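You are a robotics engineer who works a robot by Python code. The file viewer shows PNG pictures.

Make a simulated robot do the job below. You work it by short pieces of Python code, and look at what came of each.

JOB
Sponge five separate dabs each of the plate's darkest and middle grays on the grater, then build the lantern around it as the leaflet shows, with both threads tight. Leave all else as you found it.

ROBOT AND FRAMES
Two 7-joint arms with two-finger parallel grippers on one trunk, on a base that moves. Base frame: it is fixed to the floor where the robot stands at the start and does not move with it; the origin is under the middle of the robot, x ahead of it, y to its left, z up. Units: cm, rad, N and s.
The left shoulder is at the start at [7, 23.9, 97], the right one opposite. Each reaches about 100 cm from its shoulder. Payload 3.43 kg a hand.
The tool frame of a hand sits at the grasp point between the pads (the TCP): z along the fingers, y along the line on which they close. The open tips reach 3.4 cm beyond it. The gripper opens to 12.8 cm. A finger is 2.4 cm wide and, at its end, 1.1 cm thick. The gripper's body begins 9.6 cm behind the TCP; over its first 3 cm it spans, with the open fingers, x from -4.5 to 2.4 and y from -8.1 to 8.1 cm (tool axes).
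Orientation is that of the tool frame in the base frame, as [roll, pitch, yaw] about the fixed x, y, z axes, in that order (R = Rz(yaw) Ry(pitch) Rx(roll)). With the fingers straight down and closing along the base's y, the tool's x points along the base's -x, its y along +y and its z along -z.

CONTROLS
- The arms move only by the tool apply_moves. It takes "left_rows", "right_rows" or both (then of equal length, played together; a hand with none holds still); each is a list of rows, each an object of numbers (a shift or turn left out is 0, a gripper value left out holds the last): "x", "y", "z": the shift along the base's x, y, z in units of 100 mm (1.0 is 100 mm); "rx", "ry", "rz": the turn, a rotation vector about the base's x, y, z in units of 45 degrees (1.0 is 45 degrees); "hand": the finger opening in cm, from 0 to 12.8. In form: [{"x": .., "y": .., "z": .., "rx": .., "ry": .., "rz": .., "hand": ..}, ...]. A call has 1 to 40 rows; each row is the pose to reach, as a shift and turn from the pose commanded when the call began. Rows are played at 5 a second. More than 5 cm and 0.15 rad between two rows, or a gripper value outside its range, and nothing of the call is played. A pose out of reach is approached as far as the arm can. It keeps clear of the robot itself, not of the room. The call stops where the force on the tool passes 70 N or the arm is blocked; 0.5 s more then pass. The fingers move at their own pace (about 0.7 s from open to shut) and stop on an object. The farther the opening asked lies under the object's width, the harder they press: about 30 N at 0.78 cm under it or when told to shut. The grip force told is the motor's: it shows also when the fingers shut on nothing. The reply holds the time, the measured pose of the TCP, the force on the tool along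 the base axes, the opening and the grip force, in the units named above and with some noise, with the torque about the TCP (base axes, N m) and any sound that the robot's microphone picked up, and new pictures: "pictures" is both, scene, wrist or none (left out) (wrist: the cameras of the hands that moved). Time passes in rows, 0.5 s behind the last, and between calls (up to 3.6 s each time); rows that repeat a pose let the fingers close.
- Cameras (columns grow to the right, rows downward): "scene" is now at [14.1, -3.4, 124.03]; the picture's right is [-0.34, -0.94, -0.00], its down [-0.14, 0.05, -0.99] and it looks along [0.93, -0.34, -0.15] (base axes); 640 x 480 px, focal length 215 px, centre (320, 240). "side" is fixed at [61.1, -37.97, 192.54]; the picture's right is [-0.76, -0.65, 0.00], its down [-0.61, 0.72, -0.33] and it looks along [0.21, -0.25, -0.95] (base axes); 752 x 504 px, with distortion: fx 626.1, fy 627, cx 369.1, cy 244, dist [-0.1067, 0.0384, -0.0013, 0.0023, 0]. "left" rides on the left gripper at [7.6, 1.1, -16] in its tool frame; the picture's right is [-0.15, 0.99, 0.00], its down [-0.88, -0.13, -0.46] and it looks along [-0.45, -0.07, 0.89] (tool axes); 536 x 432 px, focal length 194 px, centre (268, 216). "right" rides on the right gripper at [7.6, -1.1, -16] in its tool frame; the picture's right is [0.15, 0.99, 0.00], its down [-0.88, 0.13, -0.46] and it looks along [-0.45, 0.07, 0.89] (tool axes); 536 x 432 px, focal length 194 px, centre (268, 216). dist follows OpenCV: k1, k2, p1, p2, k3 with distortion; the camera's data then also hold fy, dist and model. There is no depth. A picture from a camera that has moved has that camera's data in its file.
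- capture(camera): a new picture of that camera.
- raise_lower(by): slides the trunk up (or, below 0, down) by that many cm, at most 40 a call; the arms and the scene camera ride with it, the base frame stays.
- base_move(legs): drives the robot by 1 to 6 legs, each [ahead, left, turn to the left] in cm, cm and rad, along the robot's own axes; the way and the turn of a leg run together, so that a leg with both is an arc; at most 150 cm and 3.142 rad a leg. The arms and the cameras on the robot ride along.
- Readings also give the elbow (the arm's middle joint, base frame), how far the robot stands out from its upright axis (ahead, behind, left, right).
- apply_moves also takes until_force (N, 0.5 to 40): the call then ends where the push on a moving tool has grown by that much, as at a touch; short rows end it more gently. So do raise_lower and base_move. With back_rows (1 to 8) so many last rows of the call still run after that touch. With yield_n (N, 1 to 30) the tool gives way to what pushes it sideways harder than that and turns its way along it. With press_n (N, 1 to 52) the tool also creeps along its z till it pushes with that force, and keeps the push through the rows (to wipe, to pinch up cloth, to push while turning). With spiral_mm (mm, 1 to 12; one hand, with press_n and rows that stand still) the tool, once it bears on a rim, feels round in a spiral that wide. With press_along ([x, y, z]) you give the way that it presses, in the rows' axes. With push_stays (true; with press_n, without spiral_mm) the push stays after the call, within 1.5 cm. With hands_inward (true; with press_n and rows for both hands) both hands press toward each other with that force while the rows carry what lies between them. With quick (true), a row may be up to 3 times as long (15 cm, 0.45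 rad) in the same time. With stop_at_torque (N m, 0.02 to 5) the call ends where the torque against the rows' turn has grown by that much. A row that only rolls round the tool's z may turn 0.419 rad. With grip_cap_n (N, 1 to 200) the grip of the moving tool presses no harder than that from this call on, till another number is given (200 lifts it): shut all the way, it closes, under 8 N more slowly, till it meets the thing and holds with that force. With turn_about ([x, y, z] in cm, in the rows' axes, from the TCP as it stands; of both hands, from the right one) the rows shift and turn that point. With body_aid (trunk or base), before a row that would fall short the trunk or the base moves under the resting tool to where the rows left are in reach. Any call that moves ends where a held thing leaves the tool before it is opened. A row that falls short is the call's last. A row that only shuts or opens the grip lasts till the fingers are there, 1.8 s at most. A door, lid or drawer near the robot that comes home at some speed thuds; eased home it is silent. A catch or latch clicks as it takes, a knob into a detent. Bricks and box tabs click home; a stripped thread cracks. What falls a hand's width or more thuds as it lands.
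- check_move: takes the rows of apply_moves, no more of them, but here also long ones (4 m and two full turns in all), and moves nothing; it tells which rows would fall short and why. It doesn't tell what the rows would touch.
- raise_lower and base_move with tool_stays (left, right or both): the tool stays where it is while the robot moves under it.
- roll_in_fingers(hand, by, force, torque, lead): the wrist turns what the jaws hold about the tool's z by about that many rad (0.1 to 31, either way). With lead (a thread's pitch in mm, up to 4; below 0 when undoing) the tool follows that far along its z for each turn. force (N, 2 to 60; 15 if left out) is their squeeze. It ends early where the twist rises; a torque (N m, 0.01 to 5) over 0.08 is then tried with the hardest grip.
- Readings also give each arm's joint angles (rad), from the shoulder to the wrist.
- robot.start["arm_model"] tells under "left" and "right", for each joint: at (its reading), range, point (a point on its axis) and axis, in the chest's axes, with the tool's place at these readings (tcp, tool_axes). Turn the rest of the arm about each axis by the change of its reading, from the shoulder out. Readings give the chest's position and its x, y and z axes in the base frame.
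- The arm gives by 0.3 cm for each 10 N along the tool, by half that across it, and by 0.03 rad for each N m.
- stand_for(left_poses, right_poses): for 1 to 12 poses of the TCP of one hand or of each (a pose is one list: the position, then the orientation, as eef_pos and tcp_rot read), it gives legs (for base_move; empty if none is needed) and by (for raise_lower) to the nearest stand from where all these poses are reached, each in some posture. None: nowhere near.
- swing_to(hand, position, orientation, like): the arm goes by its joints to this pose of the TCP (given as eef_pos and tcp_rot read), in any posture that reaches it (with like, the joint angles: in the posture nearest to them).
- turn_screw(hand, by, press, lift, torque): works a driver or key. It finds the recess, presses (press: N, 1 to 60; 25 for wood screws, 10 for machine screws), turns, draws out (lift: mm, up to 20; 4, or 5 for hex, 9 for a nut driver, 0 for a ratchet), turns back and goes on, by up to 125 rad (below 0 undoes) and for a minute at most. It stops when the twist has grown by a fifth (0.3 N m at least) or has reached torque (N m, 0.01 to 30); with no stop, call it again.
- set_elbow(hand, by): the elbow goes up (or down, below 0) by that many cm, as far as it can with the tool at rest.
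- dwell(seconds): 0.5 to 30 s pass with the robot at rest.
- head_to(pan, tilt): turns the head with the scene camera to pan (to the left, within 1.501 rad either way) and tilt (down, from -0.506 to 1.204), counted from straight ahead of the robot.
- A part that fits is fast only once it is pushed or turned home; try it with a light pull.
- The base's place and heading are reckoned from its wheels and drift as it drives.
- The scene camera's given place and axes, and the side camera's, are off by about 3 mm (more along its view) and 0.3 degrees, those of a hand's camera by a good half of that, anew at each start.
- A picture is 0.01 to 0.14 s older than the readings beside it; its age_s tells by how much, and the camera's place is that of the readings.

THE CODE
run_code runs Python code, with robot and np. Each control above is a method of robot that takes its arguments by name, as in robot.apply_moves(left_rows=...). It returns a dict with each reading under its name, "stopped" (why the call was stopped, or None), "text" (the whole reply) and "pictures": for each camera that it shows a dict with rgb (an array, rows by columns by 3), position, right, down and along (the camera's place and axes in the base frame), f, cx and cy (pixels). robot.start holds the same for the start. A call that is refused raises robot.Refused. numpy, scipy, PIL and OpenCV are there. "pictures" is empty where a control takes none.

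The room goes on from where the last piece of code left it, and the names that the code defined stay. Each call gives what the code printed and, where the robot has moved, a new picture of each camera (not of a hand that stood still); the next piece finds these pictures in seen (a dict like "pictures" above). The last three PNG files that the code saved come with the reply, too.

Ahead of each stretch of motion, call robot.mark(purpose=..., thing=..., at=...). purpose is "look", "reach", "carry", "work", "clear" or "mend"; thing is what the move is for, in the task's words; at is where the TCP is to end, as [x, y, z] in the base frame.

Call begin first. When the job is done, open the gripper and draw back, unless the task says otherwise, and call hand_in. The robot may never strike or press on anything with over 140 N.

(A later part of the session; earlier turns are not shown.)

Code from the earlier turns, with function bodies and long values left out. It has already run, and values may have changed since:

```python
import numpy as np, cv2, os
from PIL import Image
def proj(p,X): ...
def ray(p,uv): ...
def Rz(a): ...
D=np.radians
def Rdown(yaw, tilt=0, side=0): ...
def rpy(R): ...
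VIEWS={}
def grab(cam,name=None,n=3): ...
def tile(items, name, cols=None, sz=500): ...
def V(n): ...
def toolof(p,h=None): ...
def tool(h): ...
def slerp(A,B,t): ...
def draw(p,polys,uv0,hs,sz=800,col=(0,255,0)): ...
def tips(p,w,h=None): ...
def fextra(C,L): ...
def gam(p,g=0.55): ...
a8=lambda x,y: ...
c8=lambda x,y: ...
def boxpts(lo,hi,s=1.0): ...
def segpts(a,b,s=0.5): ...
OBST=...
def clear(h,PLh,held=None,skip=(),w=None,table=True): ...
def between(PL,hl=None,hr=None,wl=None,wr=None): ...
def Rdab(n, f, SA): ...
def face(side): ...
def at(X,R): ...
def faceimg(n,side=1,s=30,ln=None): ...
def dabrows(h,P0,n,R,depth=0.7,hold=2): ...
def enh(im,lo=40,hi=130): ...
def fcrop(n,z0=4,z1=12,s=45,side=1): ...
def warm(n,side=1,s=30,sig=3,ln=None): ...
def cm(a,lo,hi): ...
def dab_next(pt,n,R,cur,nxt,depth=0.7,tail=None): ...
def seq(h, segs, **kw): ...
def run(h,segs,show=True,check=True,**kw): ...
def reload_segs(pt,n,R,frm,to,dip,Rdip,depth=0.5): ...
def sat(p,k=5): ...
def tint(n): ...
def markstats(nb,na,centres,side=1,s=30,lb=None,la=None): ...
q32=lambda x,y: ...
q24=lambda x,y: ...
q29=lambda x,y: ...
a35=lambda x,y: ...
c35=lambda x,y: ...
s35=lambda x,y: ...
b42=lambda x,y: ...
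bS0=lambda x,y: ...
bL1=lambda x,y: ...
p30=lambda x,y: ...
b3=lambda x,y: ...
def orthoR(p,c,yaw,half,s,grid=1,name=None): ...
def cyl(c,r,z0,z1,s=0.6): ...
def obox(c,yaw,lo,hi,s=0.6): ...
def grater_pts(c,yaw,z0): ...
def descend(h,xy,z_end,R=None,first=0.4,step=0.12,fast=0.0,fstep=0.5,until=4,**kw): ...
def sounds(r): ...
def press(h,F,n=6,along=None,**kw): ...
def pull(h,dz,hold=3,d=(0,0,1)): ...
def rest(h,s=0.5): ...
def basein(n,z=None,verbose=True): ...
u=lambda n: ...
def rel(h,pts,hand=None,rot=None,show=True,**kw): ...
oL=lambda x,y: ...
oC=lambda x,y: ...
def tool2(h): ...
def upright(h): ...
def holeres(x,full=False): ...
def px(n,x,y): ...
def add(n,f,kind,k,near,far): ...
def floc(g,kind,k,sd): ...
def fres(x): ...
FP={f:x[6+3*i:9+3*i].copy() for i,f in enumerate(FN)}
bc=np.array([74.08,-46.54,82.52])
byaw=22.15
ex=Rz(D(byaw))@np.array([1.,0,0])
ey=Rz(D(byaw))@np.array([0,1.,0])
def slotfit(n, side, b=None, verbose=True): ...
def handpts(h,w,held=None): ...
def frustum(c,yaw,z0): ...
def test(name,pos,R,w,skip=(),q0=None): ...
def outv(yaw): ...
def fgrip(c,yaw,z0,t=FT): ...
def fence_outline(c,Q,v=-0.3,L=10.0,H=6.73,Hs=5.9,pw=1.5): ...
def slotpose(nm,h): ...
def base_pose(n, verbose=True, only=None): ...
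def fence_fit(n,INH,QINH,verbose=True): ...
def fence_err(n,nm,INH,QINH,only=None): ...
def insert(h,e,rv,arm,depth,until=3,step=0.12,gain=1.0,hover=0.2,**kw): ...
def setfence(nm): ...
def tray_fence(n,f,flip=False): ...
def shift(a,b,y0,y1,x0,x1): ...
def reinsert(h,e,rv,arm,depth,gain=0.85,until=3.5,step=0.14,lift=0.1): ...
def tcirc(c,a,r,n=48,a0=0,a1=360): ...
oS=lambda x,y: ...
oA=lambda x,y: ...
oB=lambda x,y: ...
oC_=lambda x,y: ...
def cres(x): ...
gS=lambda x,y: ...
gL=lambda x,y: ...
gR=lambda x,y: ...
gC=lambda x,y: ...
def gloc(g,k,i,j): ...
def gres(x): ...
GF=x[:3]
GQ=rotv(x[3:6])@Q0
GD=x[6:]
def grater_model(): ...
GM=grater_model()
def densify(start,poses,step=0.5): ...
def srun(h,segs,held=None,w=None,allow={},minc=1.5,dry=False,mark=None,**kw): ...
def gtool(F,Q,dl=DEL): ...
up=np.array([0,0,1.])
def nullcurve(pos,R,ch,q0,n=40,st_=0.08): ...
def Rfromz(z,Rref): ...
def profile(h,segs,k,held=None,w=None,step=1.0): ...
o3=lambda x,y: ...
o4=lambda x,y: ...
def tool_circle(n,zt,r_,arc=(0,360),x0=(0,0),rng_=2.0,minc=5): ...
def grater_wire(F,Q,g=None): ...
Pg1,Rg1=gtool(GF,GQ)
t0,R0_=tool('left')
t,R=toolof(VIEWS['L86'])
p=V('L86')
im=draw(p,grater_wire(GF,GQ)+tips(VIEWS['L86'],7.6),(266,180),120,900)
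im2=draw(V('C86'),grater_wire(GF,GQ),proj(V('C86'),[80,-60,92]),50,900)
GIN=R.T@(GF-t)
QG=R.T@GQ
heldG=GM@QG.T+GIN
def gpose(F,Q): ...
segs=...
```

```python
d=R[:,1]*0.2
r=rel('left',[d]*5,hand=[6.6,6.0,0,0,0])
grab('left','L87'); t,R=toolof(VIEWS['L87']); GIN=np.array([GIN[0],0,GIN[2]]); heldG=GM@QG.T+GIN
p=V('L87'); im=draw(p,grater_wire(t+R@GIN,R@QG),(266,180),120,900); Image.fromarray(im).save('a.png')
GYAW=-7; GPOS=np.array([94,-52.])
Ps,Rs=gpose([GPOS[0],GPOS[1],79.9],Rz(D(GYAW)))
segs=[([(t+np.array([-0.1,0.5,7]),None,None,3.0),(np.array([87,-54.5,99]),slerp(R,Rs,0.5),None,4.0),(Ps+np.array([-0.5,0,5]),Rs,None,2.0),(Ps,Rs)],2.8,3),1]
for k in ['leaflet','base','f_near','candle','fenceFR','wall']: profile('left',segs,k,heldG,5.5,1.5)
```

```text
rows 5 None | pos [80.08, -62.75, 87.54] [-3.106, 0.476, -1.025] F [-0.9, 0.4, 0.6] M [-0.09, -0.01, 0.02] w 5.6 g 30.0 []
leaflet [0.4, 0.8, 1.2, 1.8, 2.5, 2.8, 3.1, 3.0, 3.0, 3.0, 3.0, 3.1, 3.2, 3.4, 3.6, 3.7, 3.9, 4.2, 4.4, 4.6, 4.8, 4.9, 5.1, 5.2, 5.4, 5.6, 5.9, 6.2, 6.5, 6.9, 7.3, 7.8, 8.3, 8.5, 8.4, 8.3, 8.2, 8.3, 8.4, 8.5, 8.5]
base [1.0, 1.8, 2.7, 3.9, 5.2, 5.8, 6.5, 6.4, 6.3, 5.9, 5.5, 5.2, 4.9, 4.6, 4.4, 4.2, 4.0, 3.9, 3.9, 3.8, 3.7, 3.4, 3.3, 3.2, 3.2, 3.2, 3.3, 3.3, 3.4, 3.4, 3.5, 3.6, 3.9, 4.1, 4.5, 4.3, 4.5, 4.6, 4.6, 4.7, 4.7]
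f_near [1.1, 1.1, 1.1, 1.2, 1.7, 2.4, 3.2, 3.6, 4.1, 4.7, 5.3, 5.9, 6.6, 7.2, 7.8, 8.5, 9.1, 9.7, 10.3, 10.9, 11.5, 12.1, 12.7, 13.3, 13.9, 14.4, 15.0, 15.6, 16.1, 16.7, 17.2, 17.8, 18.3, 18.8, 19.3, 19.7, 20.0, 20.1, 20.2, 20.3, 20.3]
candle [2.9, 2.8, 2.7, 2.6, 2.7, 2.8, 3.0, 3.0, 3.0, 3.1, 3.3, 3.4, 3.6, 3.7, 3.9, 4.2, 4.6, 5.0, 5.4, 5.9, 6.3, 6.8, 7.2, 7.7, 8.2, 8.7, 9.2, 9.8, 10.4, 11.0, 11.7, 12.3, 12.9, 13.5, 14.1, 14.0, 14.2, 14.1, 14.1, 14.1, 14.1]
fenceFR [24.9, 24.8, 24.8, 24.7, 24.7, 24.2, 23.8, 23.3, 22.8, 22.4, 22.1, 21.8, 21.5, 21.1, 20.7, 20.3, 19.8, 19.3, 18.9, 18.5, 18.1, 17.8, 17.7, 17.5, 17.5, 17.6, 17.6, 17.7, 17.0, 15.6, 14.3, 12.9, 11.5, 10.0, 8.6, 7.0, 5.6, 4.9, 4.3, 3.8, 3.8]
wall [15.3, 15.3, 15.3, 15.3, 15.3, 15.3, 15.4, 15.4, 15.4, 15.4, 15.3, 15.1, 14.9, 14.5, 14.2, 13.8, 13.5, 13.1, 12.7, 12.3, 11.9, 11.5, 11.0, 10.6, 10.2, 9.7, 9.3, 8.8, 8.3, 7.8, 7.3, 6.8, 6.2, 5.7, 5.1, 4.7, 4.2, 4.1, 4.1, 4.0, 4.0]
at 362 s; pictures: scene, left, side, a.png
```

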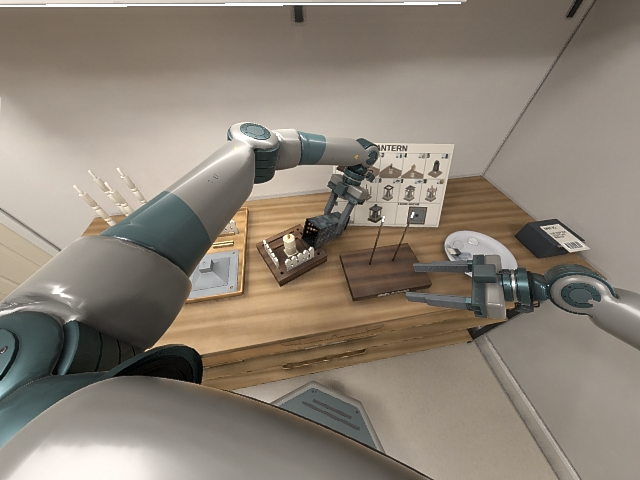

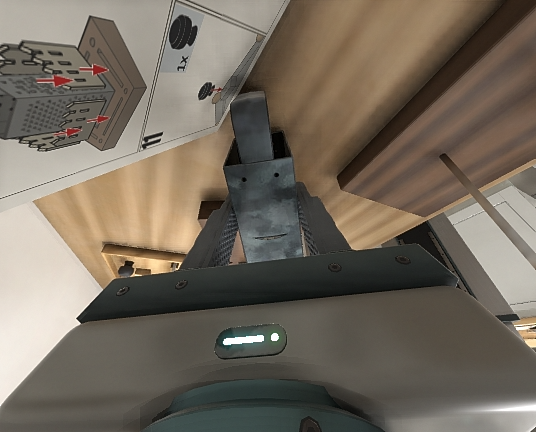

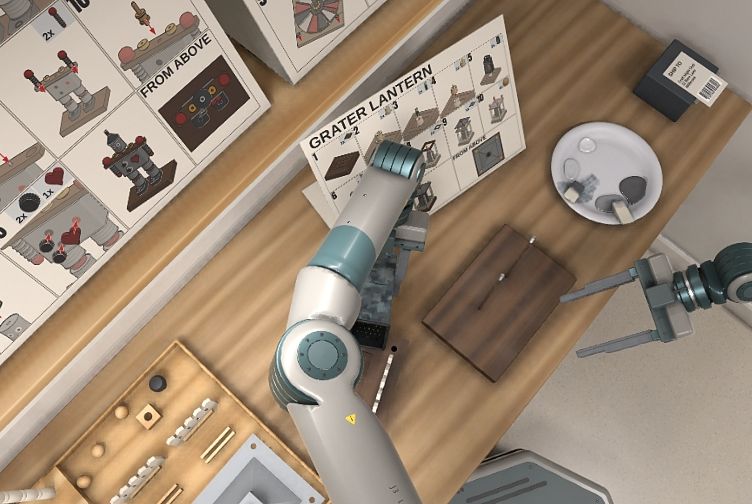

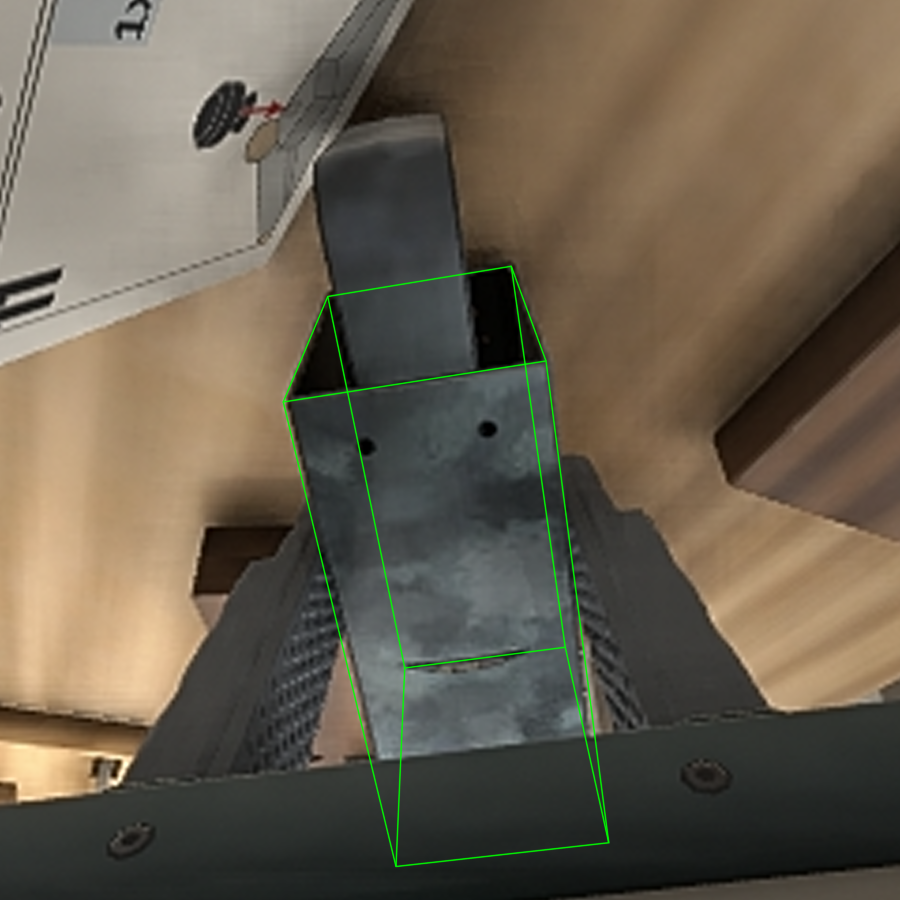

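```python
r=srun('left',segs,held=heldG,w=5.6,allow={'table':-0.6,'base':0.4,'leaflet':0.1,'f_near':1.0},mark=('mend','grater'))
```

```text
22 rows; clearance {'leaflet': (0.2, (80, -63, 88)), 'base': (0.5, (80, -63, 88)), 'f_near': (1.1, (80, -63, 88)), 'candle': (2.6, (80, -62, 92)), 'table': (-0.6, (80, -63, 88)), 'fenceFR': (3.8, (94, -49, 90))}
None [94.29, -48.81, 89.99] [3.118, -1.406, -1.669] F [-0.5, 0.0, -1.2] w 5.59 q [0.829, 0.951, -0.965, 1.122, -0.426, 1.035, -1.709] elb [68.56, -8.56, 102.15] []
at 367 s; pictures: scene, left, side
```

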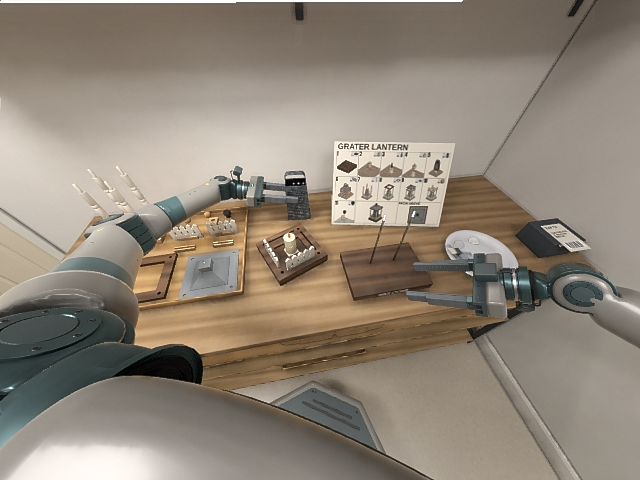

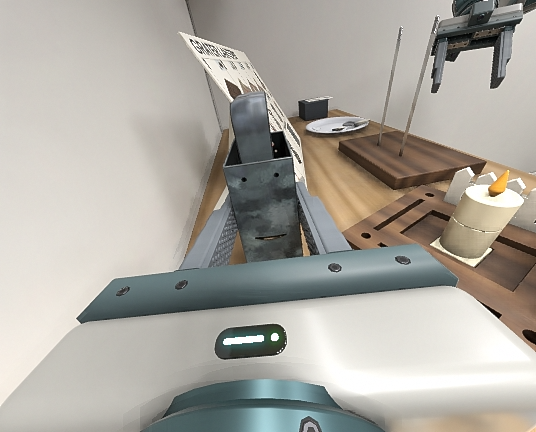

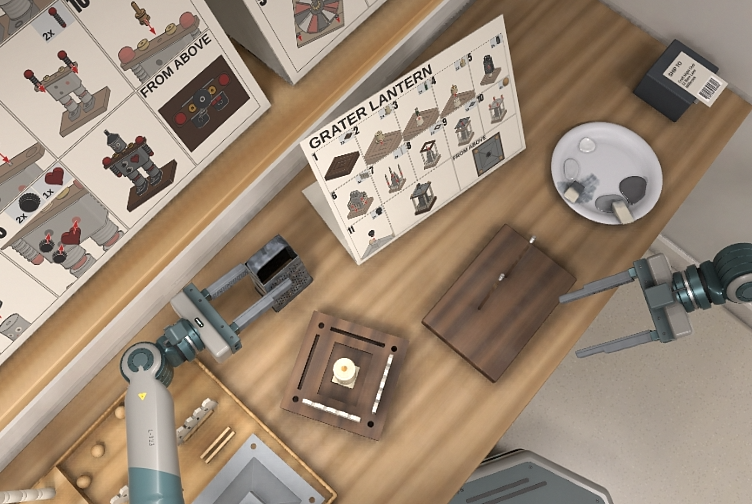

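```python
grab('left','L88'); grab('side','S88'); grab('scene','C88'); grab('right','R88')
t,R=toolof(VIEWS['L88']); F_,Q_=t+R@GIN,R@QG; print(F_,Q_[:,2])
ims=[draw(V('L88'),grater_wire(F_,Q_),(266,180),120,600),draw(V('C88'),grater_wire(F_,Q_),proj(V('C88'),F_+9*up),32,600),draw(V('S88'),grater_wire(F_,Q_),proj(V('S88'),F_+9*up),55,600)]
Image.fromarray(np.hstack(ims)).save('a.png')
```

```text
[ 93.861 -51.923  79.727] [ 0.007 -0.005  1.   ]
at 367 s; pictures: a.png
```

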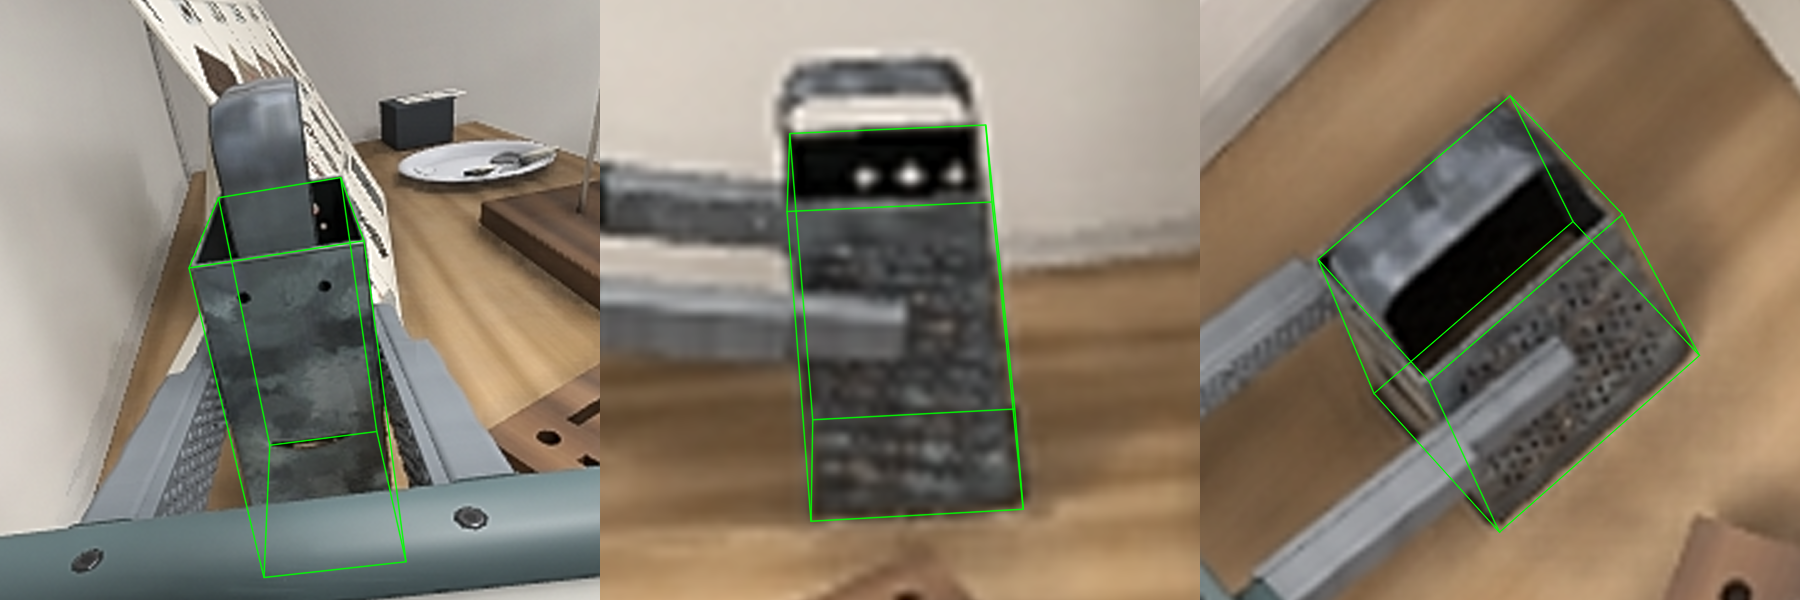

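```python
r=rel('left',[(0,0,-0.13*k) for k in range(1,9)],until_force=3.5)
if r['stopped']:
    r=rel('left',[(0,0,0)]*2,hand=[7.8,7.8])
    t,R=tool('left'); F_=t+R@GIN; GPOS=F_[:2].copy(); Q_=R@QG; GYAW=np.degrees(np.arctan2(Q_[1,0],Q_[0,0])); print(F_,GYAW)
    OBST['grater']=GM@Rz(D(GYAW)).T+np.array([*GPOS,79.2])
    RT=Rdown(GYAW); GP=np.array([*GPOS,90.45])
    segs=[([(t+np.array([0.2,1.5,6]),slerp(R,Rdown(90+GYAW),0.15),7.8,4.0),(np.array([GPOS[0],GPOS[1]+2,102.5]),Rdown(90+GYAW,-35),8.5,4.0),(np.array([GPOS[0],GPOS[1],104]),Rdown(60,-5),10.8,4.0),(np.array([*GPOS,104]),RT,10.8,1.5),(np.array([*GPOS,101]),RT,10.8)],4.0,3),([(GP,RT,10.8)],2.6,2),1]
    profile('left',segs,'grater',step=2); srun('left',segs,allow={'grater':0.8},dry=True)
```

```text
rows 8 None | pos [94.26, -48.79, 89.4] [-3.137, -1.405, -1.697] F [0.7, 0.5, 3.2] M [0.22, 0.08, -0.03] w 5.59 g 29.7 []
at 369 s; pictures: scene, left, side
```

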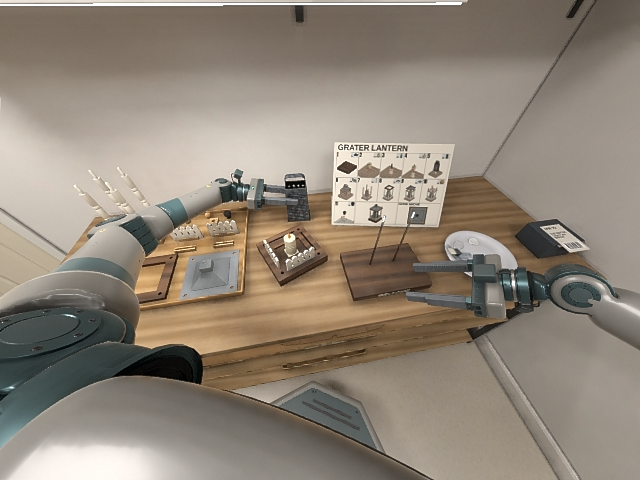

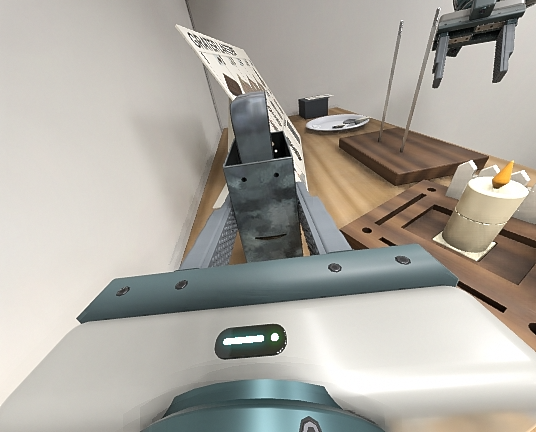

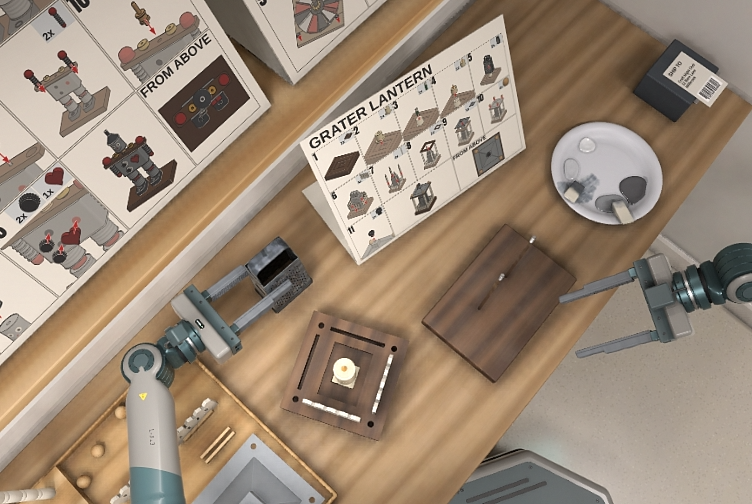

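```python
t,R=tool('left'); F_=t+R@GIN; GPOS=F_[:2].copy(); Q_=R@QG; GYAW=np.degrees(np.arctan2(Q_[1,0],Q_[0,0])); print(F_,GYAW,Q_[:,2])
r=rel('left',[(0,0,0.3)]*2,hand=[7.8,7.8])
OBST['grater']=GM@Rz(D(GYAW)).T+np.array([*GPOS,79.2])
RT=Rdown(GYAW); GP=np.array([*GPOS,90.45]); t,R=tool('left')
segs=[([(t+np.array([0.2,1.5,6]),slerp(R,Rdown(90+GYAW),0.15),7.8,4.0),(np.array([GPOS[0],GPOS[1]+2,102.5]),Rdown(90+GYAW,-35),8.5,4.0),(np.array([GPOS[0],GPOS[1],104]),Rdown(60,-5),10.8,4.0),(np.array([*GPOS,104]),RT,10.8,1.5),(np.array([*GPOS,101]),RT,10.8)],4.0,3),([(GP,RT,10.8)],2.6,2),1]
profile('left',segs,'grater',step=2); srun('left',segs,allow={'grater':0.8},dry=True)
grab('side','S89'); F0=np.array([*GPOS,79.2])
Image.fromarray(draw(V('S89'),grater_wire(F0,Rz(D(GYAW))),proj(V('S89'),F0+9*up),55,700)).save('a.png')
```

```text
[ 94.001 -51.89   79.05 ] -6.819380690965027 [ 0.002 -0.005  1.   ]
rows 2 None | pos [94.44, -48.95, 89.46] [3.133, -1.412, -1.687] F [-0.2, 0.8, -0.4] M [0.03, 0.01, -0.02] w 7.78 g 0.1 []
grater [1.0, 1.1, 1.1, 1.2, 1.2, 1.3, 2.0, 2.7, 2.8, 3.1, 3.4, 3.6, 3.7, 3.7, 3.5, 3.2, 2.9, 2.6, 2.5, 2.4, 2.5, 2.5, 2.6, 1.6, 1.6, 1.6, 1.6, 1.6, 1.5, 1.5, 1.4, 1.4, 1.3, 1.3, 1.3, 1.3]
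30 rows; clearance {'wall': (3.8, (94, -51, 103)), 'fenceFR': (3.7, (94, -49, 90)), 'grater': (1.0, (94, -49, 90)), 'shelf': (3.7, (94, -52, 104))}
ok (dry)
at 370 s; pictures: scene, left, side, a.png
```

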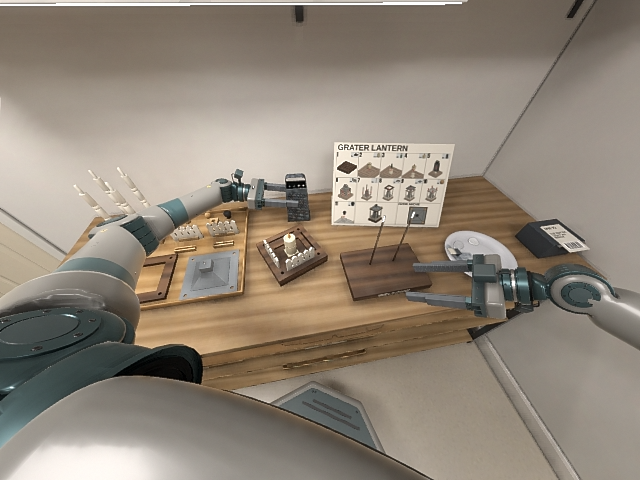

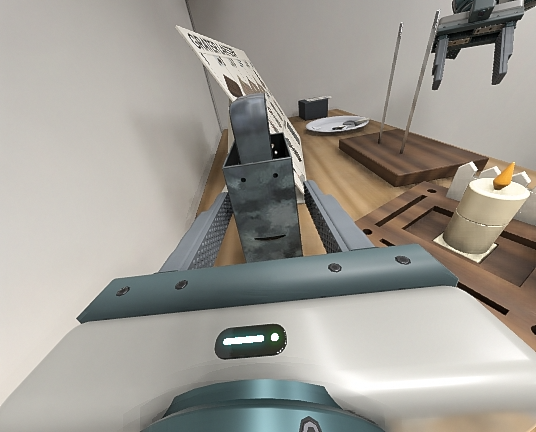

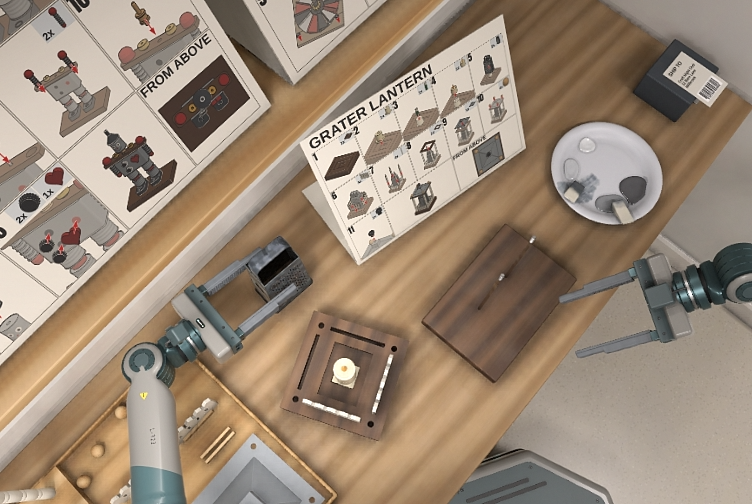

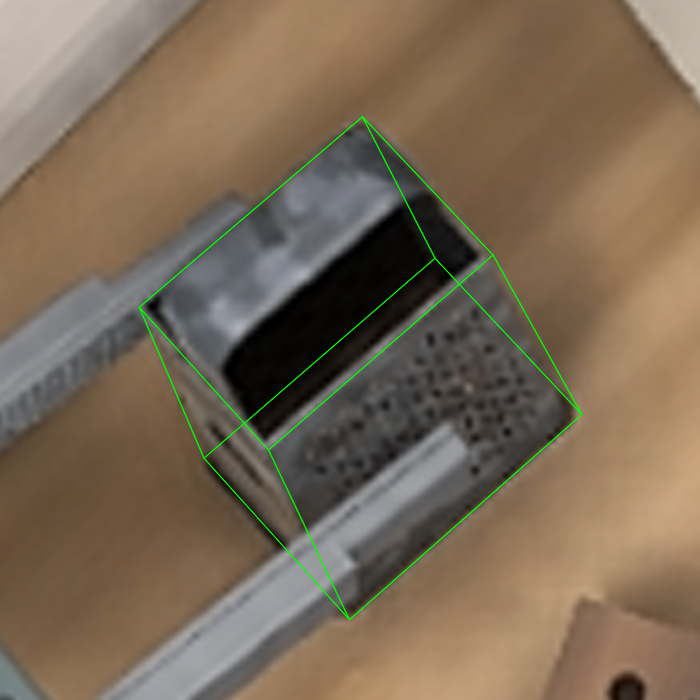

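```python
segs[0]=(segs[0][0],3.4,3,0.12)
r=srun('left',segs,allow={'grater':0.8},mark=('mend','grater'))
```

```text
32 rows; clearance {'wall': (3.8, (94, -51, 103)), 'fenceFR': (3.7, (94, -49, 90)), 'grater': (1.0, (94, -49, 90)), 'shelf': (3.7, (94, -52, 104))}
None [94.08, -51.82, 90.4] [-3.14, -0.004, 3.018] F [0.0, 0.8, 0.2] w 10.78 q [1.543, 0.693, -1.651, 1.243, -1.56, 1.468, -2.154] elb [75.85, -22.85, 117.58] []
at 376 s; pictures: scene, left, side
```

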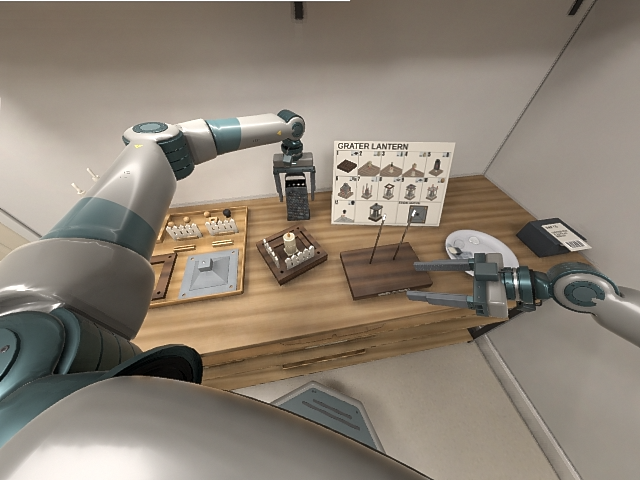

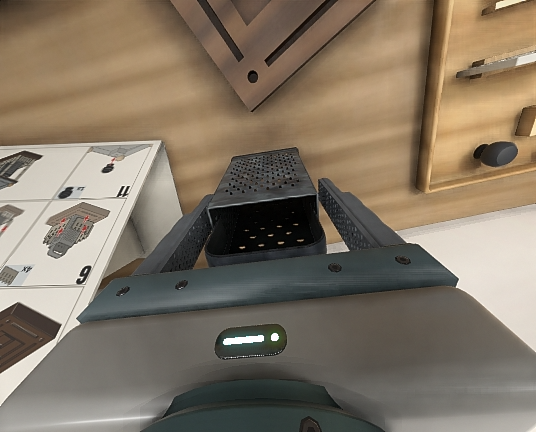

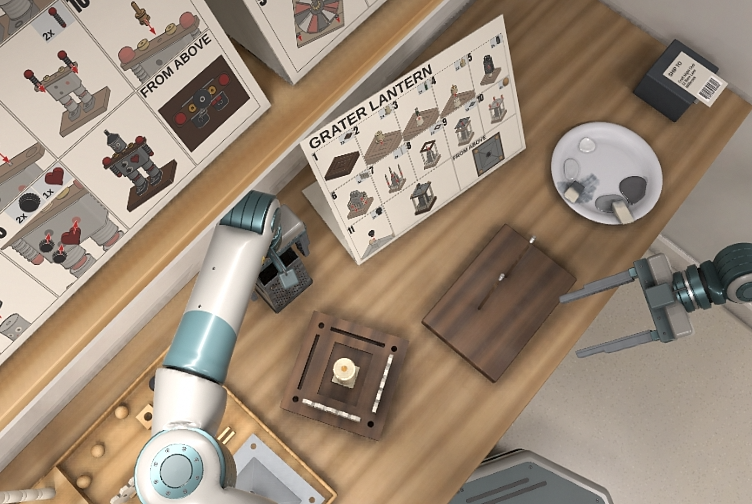

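```python
grab('left','L90'); grab('side','S90')
t,R=toolof(VIEWS['L90']); print(R.T@(F0-t))
im=draw(V('L90'),grater_wire(F0,Rz(D(GYAW))),(266,195),70,750); im2=tile([(V('L70'),(266,195),70)],None,1,750)
Image.fromarray((255*(np.hstack([im,im2])/255.)**0.7).astype(np.uint8)).save('a.png')
```

```text
[ 0.046  0.006 11.192]
at 376 s; pictures: a.png
```

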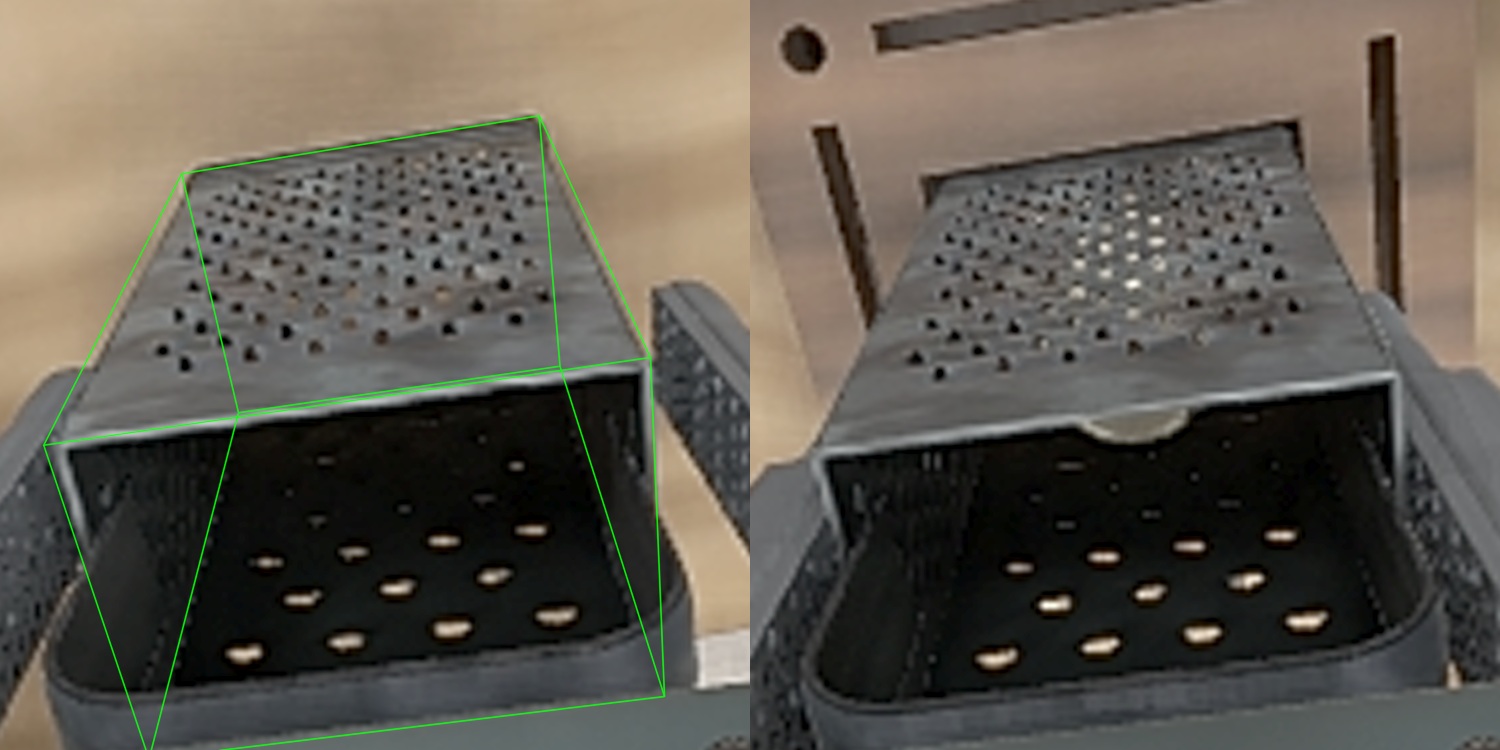

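```python
eg=Rz(D(GYAW))@np.array([1.,0,0])
r=rel('left',[-0.08*eg+np.array([0,0,0.05])]*5,hand=[9.6,8.9,0,0,0])
t,R=tool('left'); OBST.pop('grater',None)
b70=base_pose('L70'); t70,R70=toolof(VIEWS['L70']); off=t70-b70[:3]; print('earlier seat offset',off@ex,off@ey,off[2])
heldg=GM@np.diag([-1,1,-1.])+np.array([0.1,0,11.25]); Rb=Rdown(byaw); c_=bc+np.array([off[0],off[1],0])
if 7.7<r['left_width']<8.5:
    segs=[([((t[0]-0.2,t[1],t[2]+5),None,None,3.0),((87,-49.5,104),Rdown(5),None,4.0),((c_[0],c_[1],104.2),Rb,None,1.0),((c_[0],c_[1],102.8),Rb)],3.0,3),([((c_[0],c_[1],94.6),Rb)],2.0,3),1]
    profile('left',segs,'candle',heldg,8.1,1.5)
    r=srun('left',segs,held=heldg,w=8.1,allow={'table':-0.2,'base':0.5,'candle':0.7},mark=('mend','grater'))
```

```text
rows 5 None | pos [93.99, -51.77, 90.36] [3.141, -0.004, 3.017] F [0.3, -0.1, -0.5] M [0.03, -0.03, -0.02] w 8.07 g 30.5 []
L70 base [ 74.113 -46.632  82.506  22.155] ['bN', 'bR'] res px 0.01
earlier seat offset -0.1511621262367617 0.04622569973794175 10.799598316322772
candle [15.1, 15.0, 14.9, 14.4, 13.9, 12.9, 12.0, 11.0, 10.1, 9.1, 8.4, 7.3, 6.3, 4.9, 3.7, 2.6, 2.0, 2.0, 2.6, 3.1, 3.2, 2.8, 2.7, 2.2, 1.6, 1.3, 1.1, 1.1, 1.0, 1.0, 1.0, 0.9, 0.9]
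20 rows; clearance {'base': (1.0, (74, -47, 95)), 'table': (0.5, (94, -52, 91)), 'shelf': (3.9, (79, -48, 104)), 'candle': (0.9, (74, -47, 95)), 'f_left': (1.8, (74, -47, 99)), 'f_near': (2.8, (74, -47, 99))}
None [73.79, -46.53, 94.69] [-3.139, 0.0, -2.75] F [0.2, 0.6, -1.0] w 8.07 q [1.628, 0.941, -1.655, 2.065, -1.564, 1.517, -1.065] elb [73.86, -12.13, 120.19] []
at 383 s; pictures: scene, left, side
```

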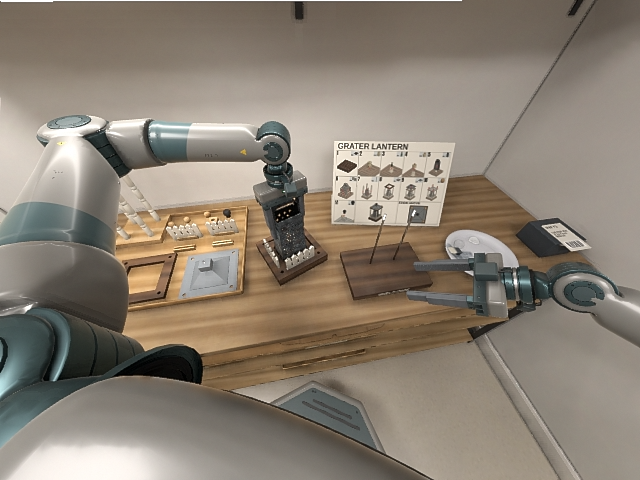

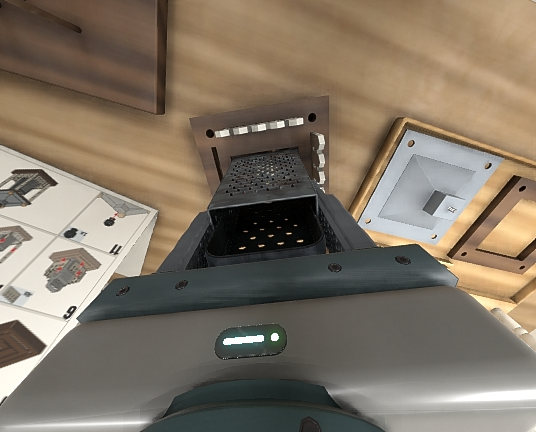

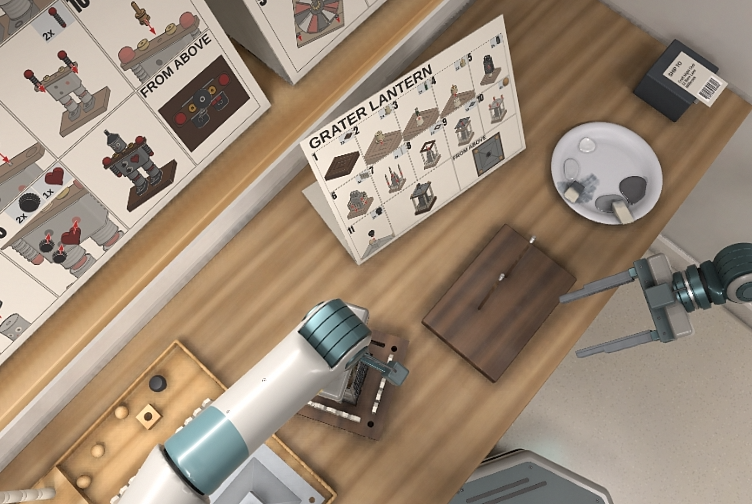

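```python
grab('left','L91'); b=base_pose('L91',only=('bN','bR')); t,R=toolof(VIEWS['L91'])
sh=shift(VIEWS['L70']['rgb'].astype(float),VIEWS['L91']['rgb'].astype(float),156,184,234,298); print('in-hand shift px',sh)
# foot centre in hand now vs then
pa=V('L70'); Xa=t70+R70@np.array([3.2,0,10]); ua=proj(pa,Xa); o,d=ray(V('L91'),ua+sh); o=R.T@(o-t); d=R.T@d; Xb=o+d*(9.9-o[2])/d[2]; print('face point in tool',Xb)
FIN=np.array([Xb[0]-3.2,Xb[1],11.2])+ (R70.T@(b70[:3]-0.75*up-t70))*np.array([1,1,0]); print('foot in tool',FIN)
e=b[:3]-(t+R@FIN); print('move',e@ex,e@ey,'height',-e[2],'yaw',np.degrees(rpy(R)[2])+180-b[3],np.degrees(rpy(R70)[2])+180-b70[3])
im=np.vstack([tile([(V(n),(266,160),45)],None,1,1200)[350:800] for n in ['L69','L91','L70']]); Image.fromarray((255*(im/255.)**0.55).astype(np.uint8)).save('a.png')
```

```text
L91 base [ 74.052 -46.526  82.476  22.049] ['bN', 'bR'] res px 0.03
in-hand shift px [-0.72 -0.45]
face point in tool [ 3.286 -0.078  9.9  ]
foot in tool [-0.104 -0.12  11.2  ]
move 0.10115085086347515 0.13187292612398205 height 1.022984934564434 yaw 0.3354878283529281 0.02168241996092135
at 383 s; pictures: a.png
```

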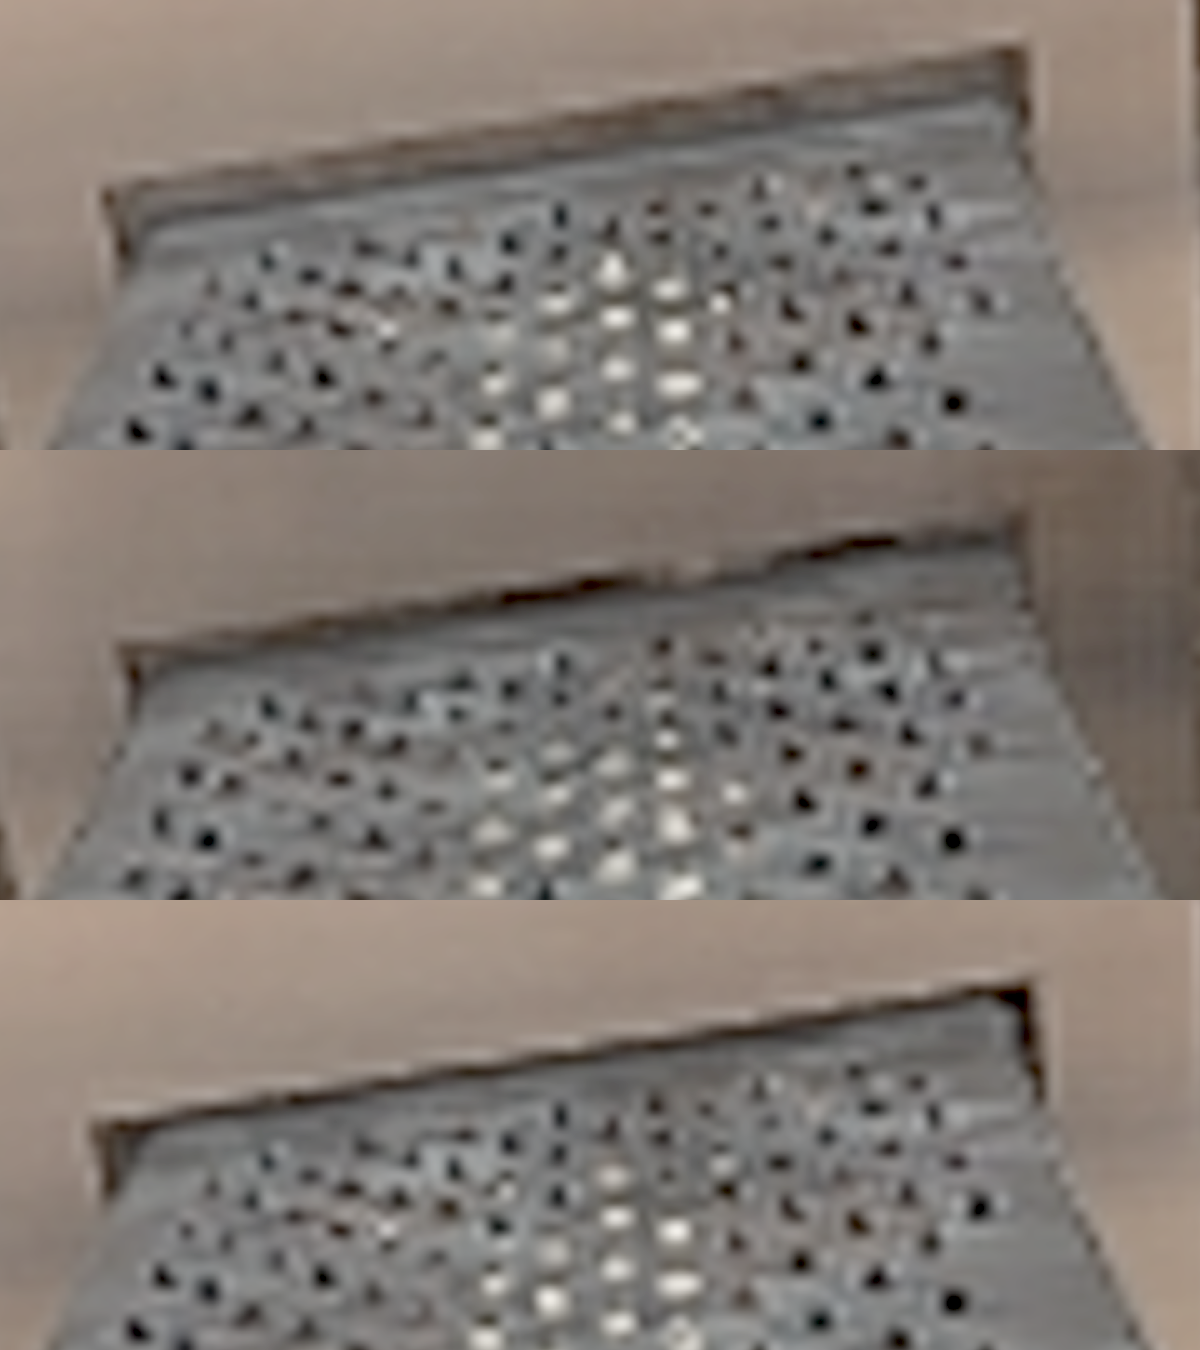

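```python
d=0.10*ex+0.05*ey
zs=[-0.2,-0.45]+list(-0.45-0.14*np.arange(1,12))
r=rel('left',[(d[0],d[1],z) for z in zs],rot=np.array([0,0,D(-0.45)]),until_force=5)
grab('left','L92'); b=base_pose('L92',only=('bN','bR')); t,R=toolof(VIEWS['L92']); print('TCP over base top',t[2]-b[2],'(seated: 10.8 with a 0.1 higher grip)')
im=np.vstack([tile([(V(n),(266,160),45)],None,1,1200)[350:800] for n in ['L92','L70']]); Image.fromarray((255*(im/255.)**0.55).astype(np.uint8)).save('a.png')
```

```text
rows 13 stopped in row 13 (left hand): the force | pos [73.84, -46.52, 93.23] [-3.141, -0.002, -2.758] F [0.4, 0.6, 0.5] M [0.05, 0.01, -0.01] w 8.07 g 30.1 []
L92 base [ 73.907 -46.533  82.519  22.241] ['bN', 'bR'] res px 0.01
TCP over base top 10.767017103096578 (seated: 10.8 with a 0.1 higher grip)
at 386 s; pictures: scene, left, side, a.png
```

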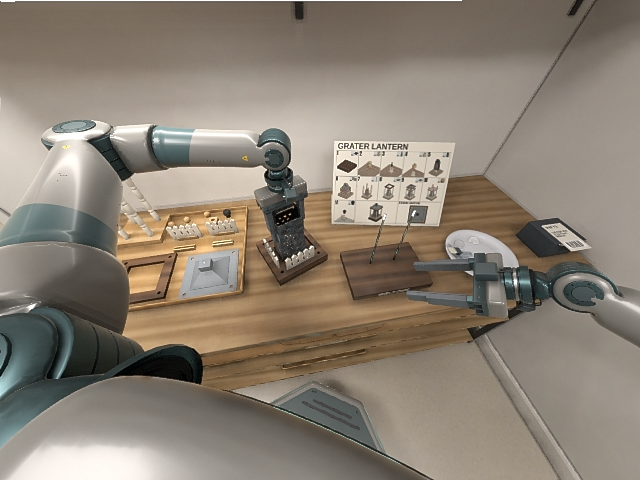

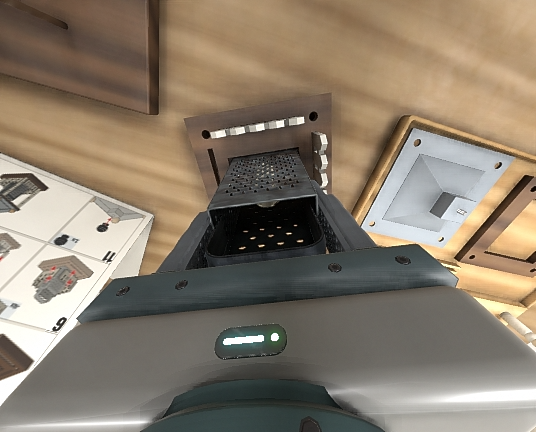

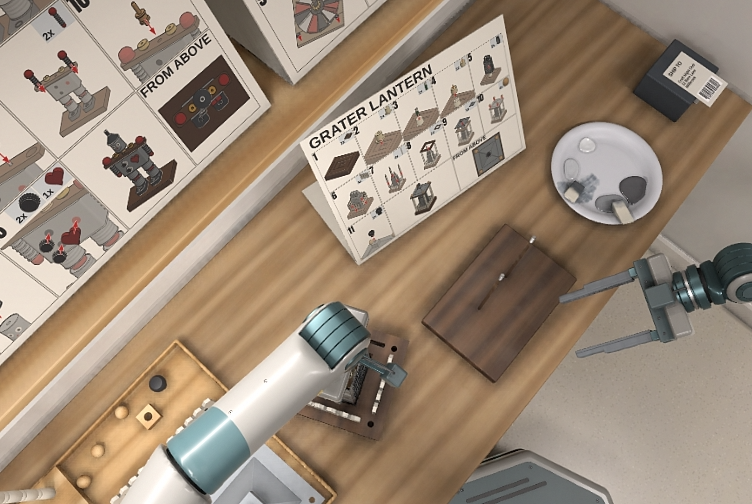

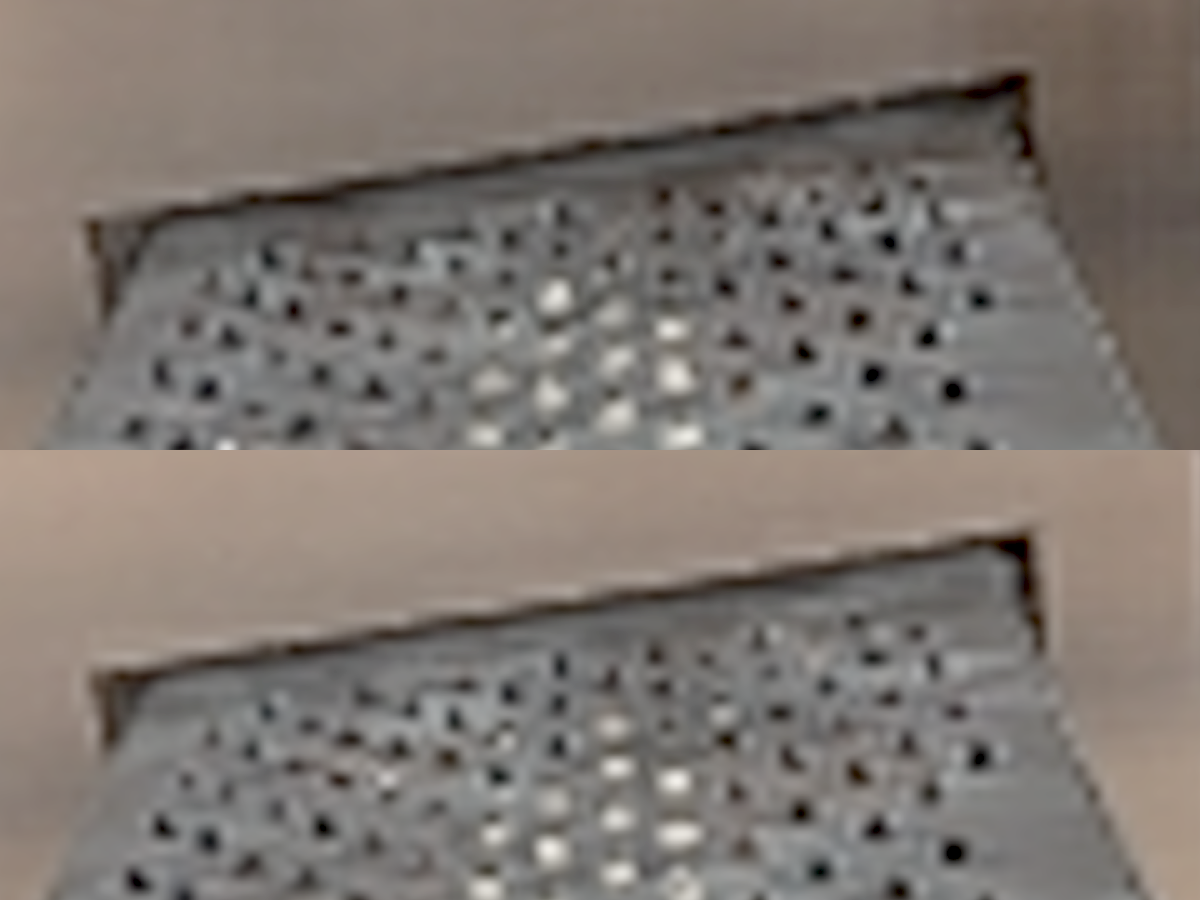

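```python
robot.mark(purpose='clear',thing='grater',at=[73.9,-46.5,106.3])
r=rel('left',[(0,0,0),(0,0,0.05)],hand=[10.4,10.4])
OBST['grater']=GM@Rz(D(byaw)).T+np.array([bc[0],bc[1],81.85]); OBST.pop('candle',None)
G,RG=fgrip(FP['FL'],FP['FL'][2],79.6); t0=tool('left')[0]
segs=[([((t0[0],t0[1],106.8),None,10.4,1.2),((79,-33,105.5),Rdown(12,4),11.1,6.0),(G+np.array([-0.6,0,7.5]),RG,11.1,3.0),(G+np.array([-0.3,0,3.8]),RG,11.1)],3.8,3),([(G,RG,11.1)],1.6,2),1]
profile('left',segs,'grater',step=1.5)
r=srun('left',segs,allow={'grater':0.9,'fenceFL':0.4,'fenceFR':0.8},mark=('reach','fence'))
```

```text
rows 2 None | pos [73.95, -46.39, 93.17] [-3.141, -0.002, -2.758] F [0.8, -0.8, -0.3] M [0.0, 0.03, -0.01] w 10.37 g 0.1 []
grater [0.9, 1.0, 1.0, 1.1, 1.1, 1.2, 1.2, 1.3, 1.2, 1.1, 2.1, 2.0, 1.9, 1.8, 2.1, 2.5, 3.1, 3.7, 4.3, 5.0, 5.7, 6.5, 7.2, 7.8, 8.5, 9.3, 10.1, 11.0, 12.0, 13.0, 13.8, 14.7, 15.6, 16.5, 17.4, 18.3, 19.1, 20.0, 20.9, 21.8, 22.8, 23.5, 24.3, 25.1, 25.2, 25.4, 25.3, 25.3, 25.3, 25.2, 25.2, 25.2]
23 rows; clearance {'f_left': (2.8, (74, -46, 94)), 'grater': (0.9, (74, -46, 94)), 'shelf': (3.8, (78, -35, 105)), 'fenceFR': (1.0, (88, -10, 86)), 'fenceFL': (0.5, (88, -10, 89)), 'postNR': (3.7, (88, -10, 86)), 'table': (3.2, (88, -10, 86))}
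None [88.57, -10.18, 85.87] [-3.139, 0.233, 3.112] F [0.0, -0.4, 0.0] w 11.07 q [1.435, 1.611, -1.709, 1.801, -1.799, 1.133, -2.351] elb [57.0, 10.33, 118.29] []
at 392 s; pictures: scene, left, side
```

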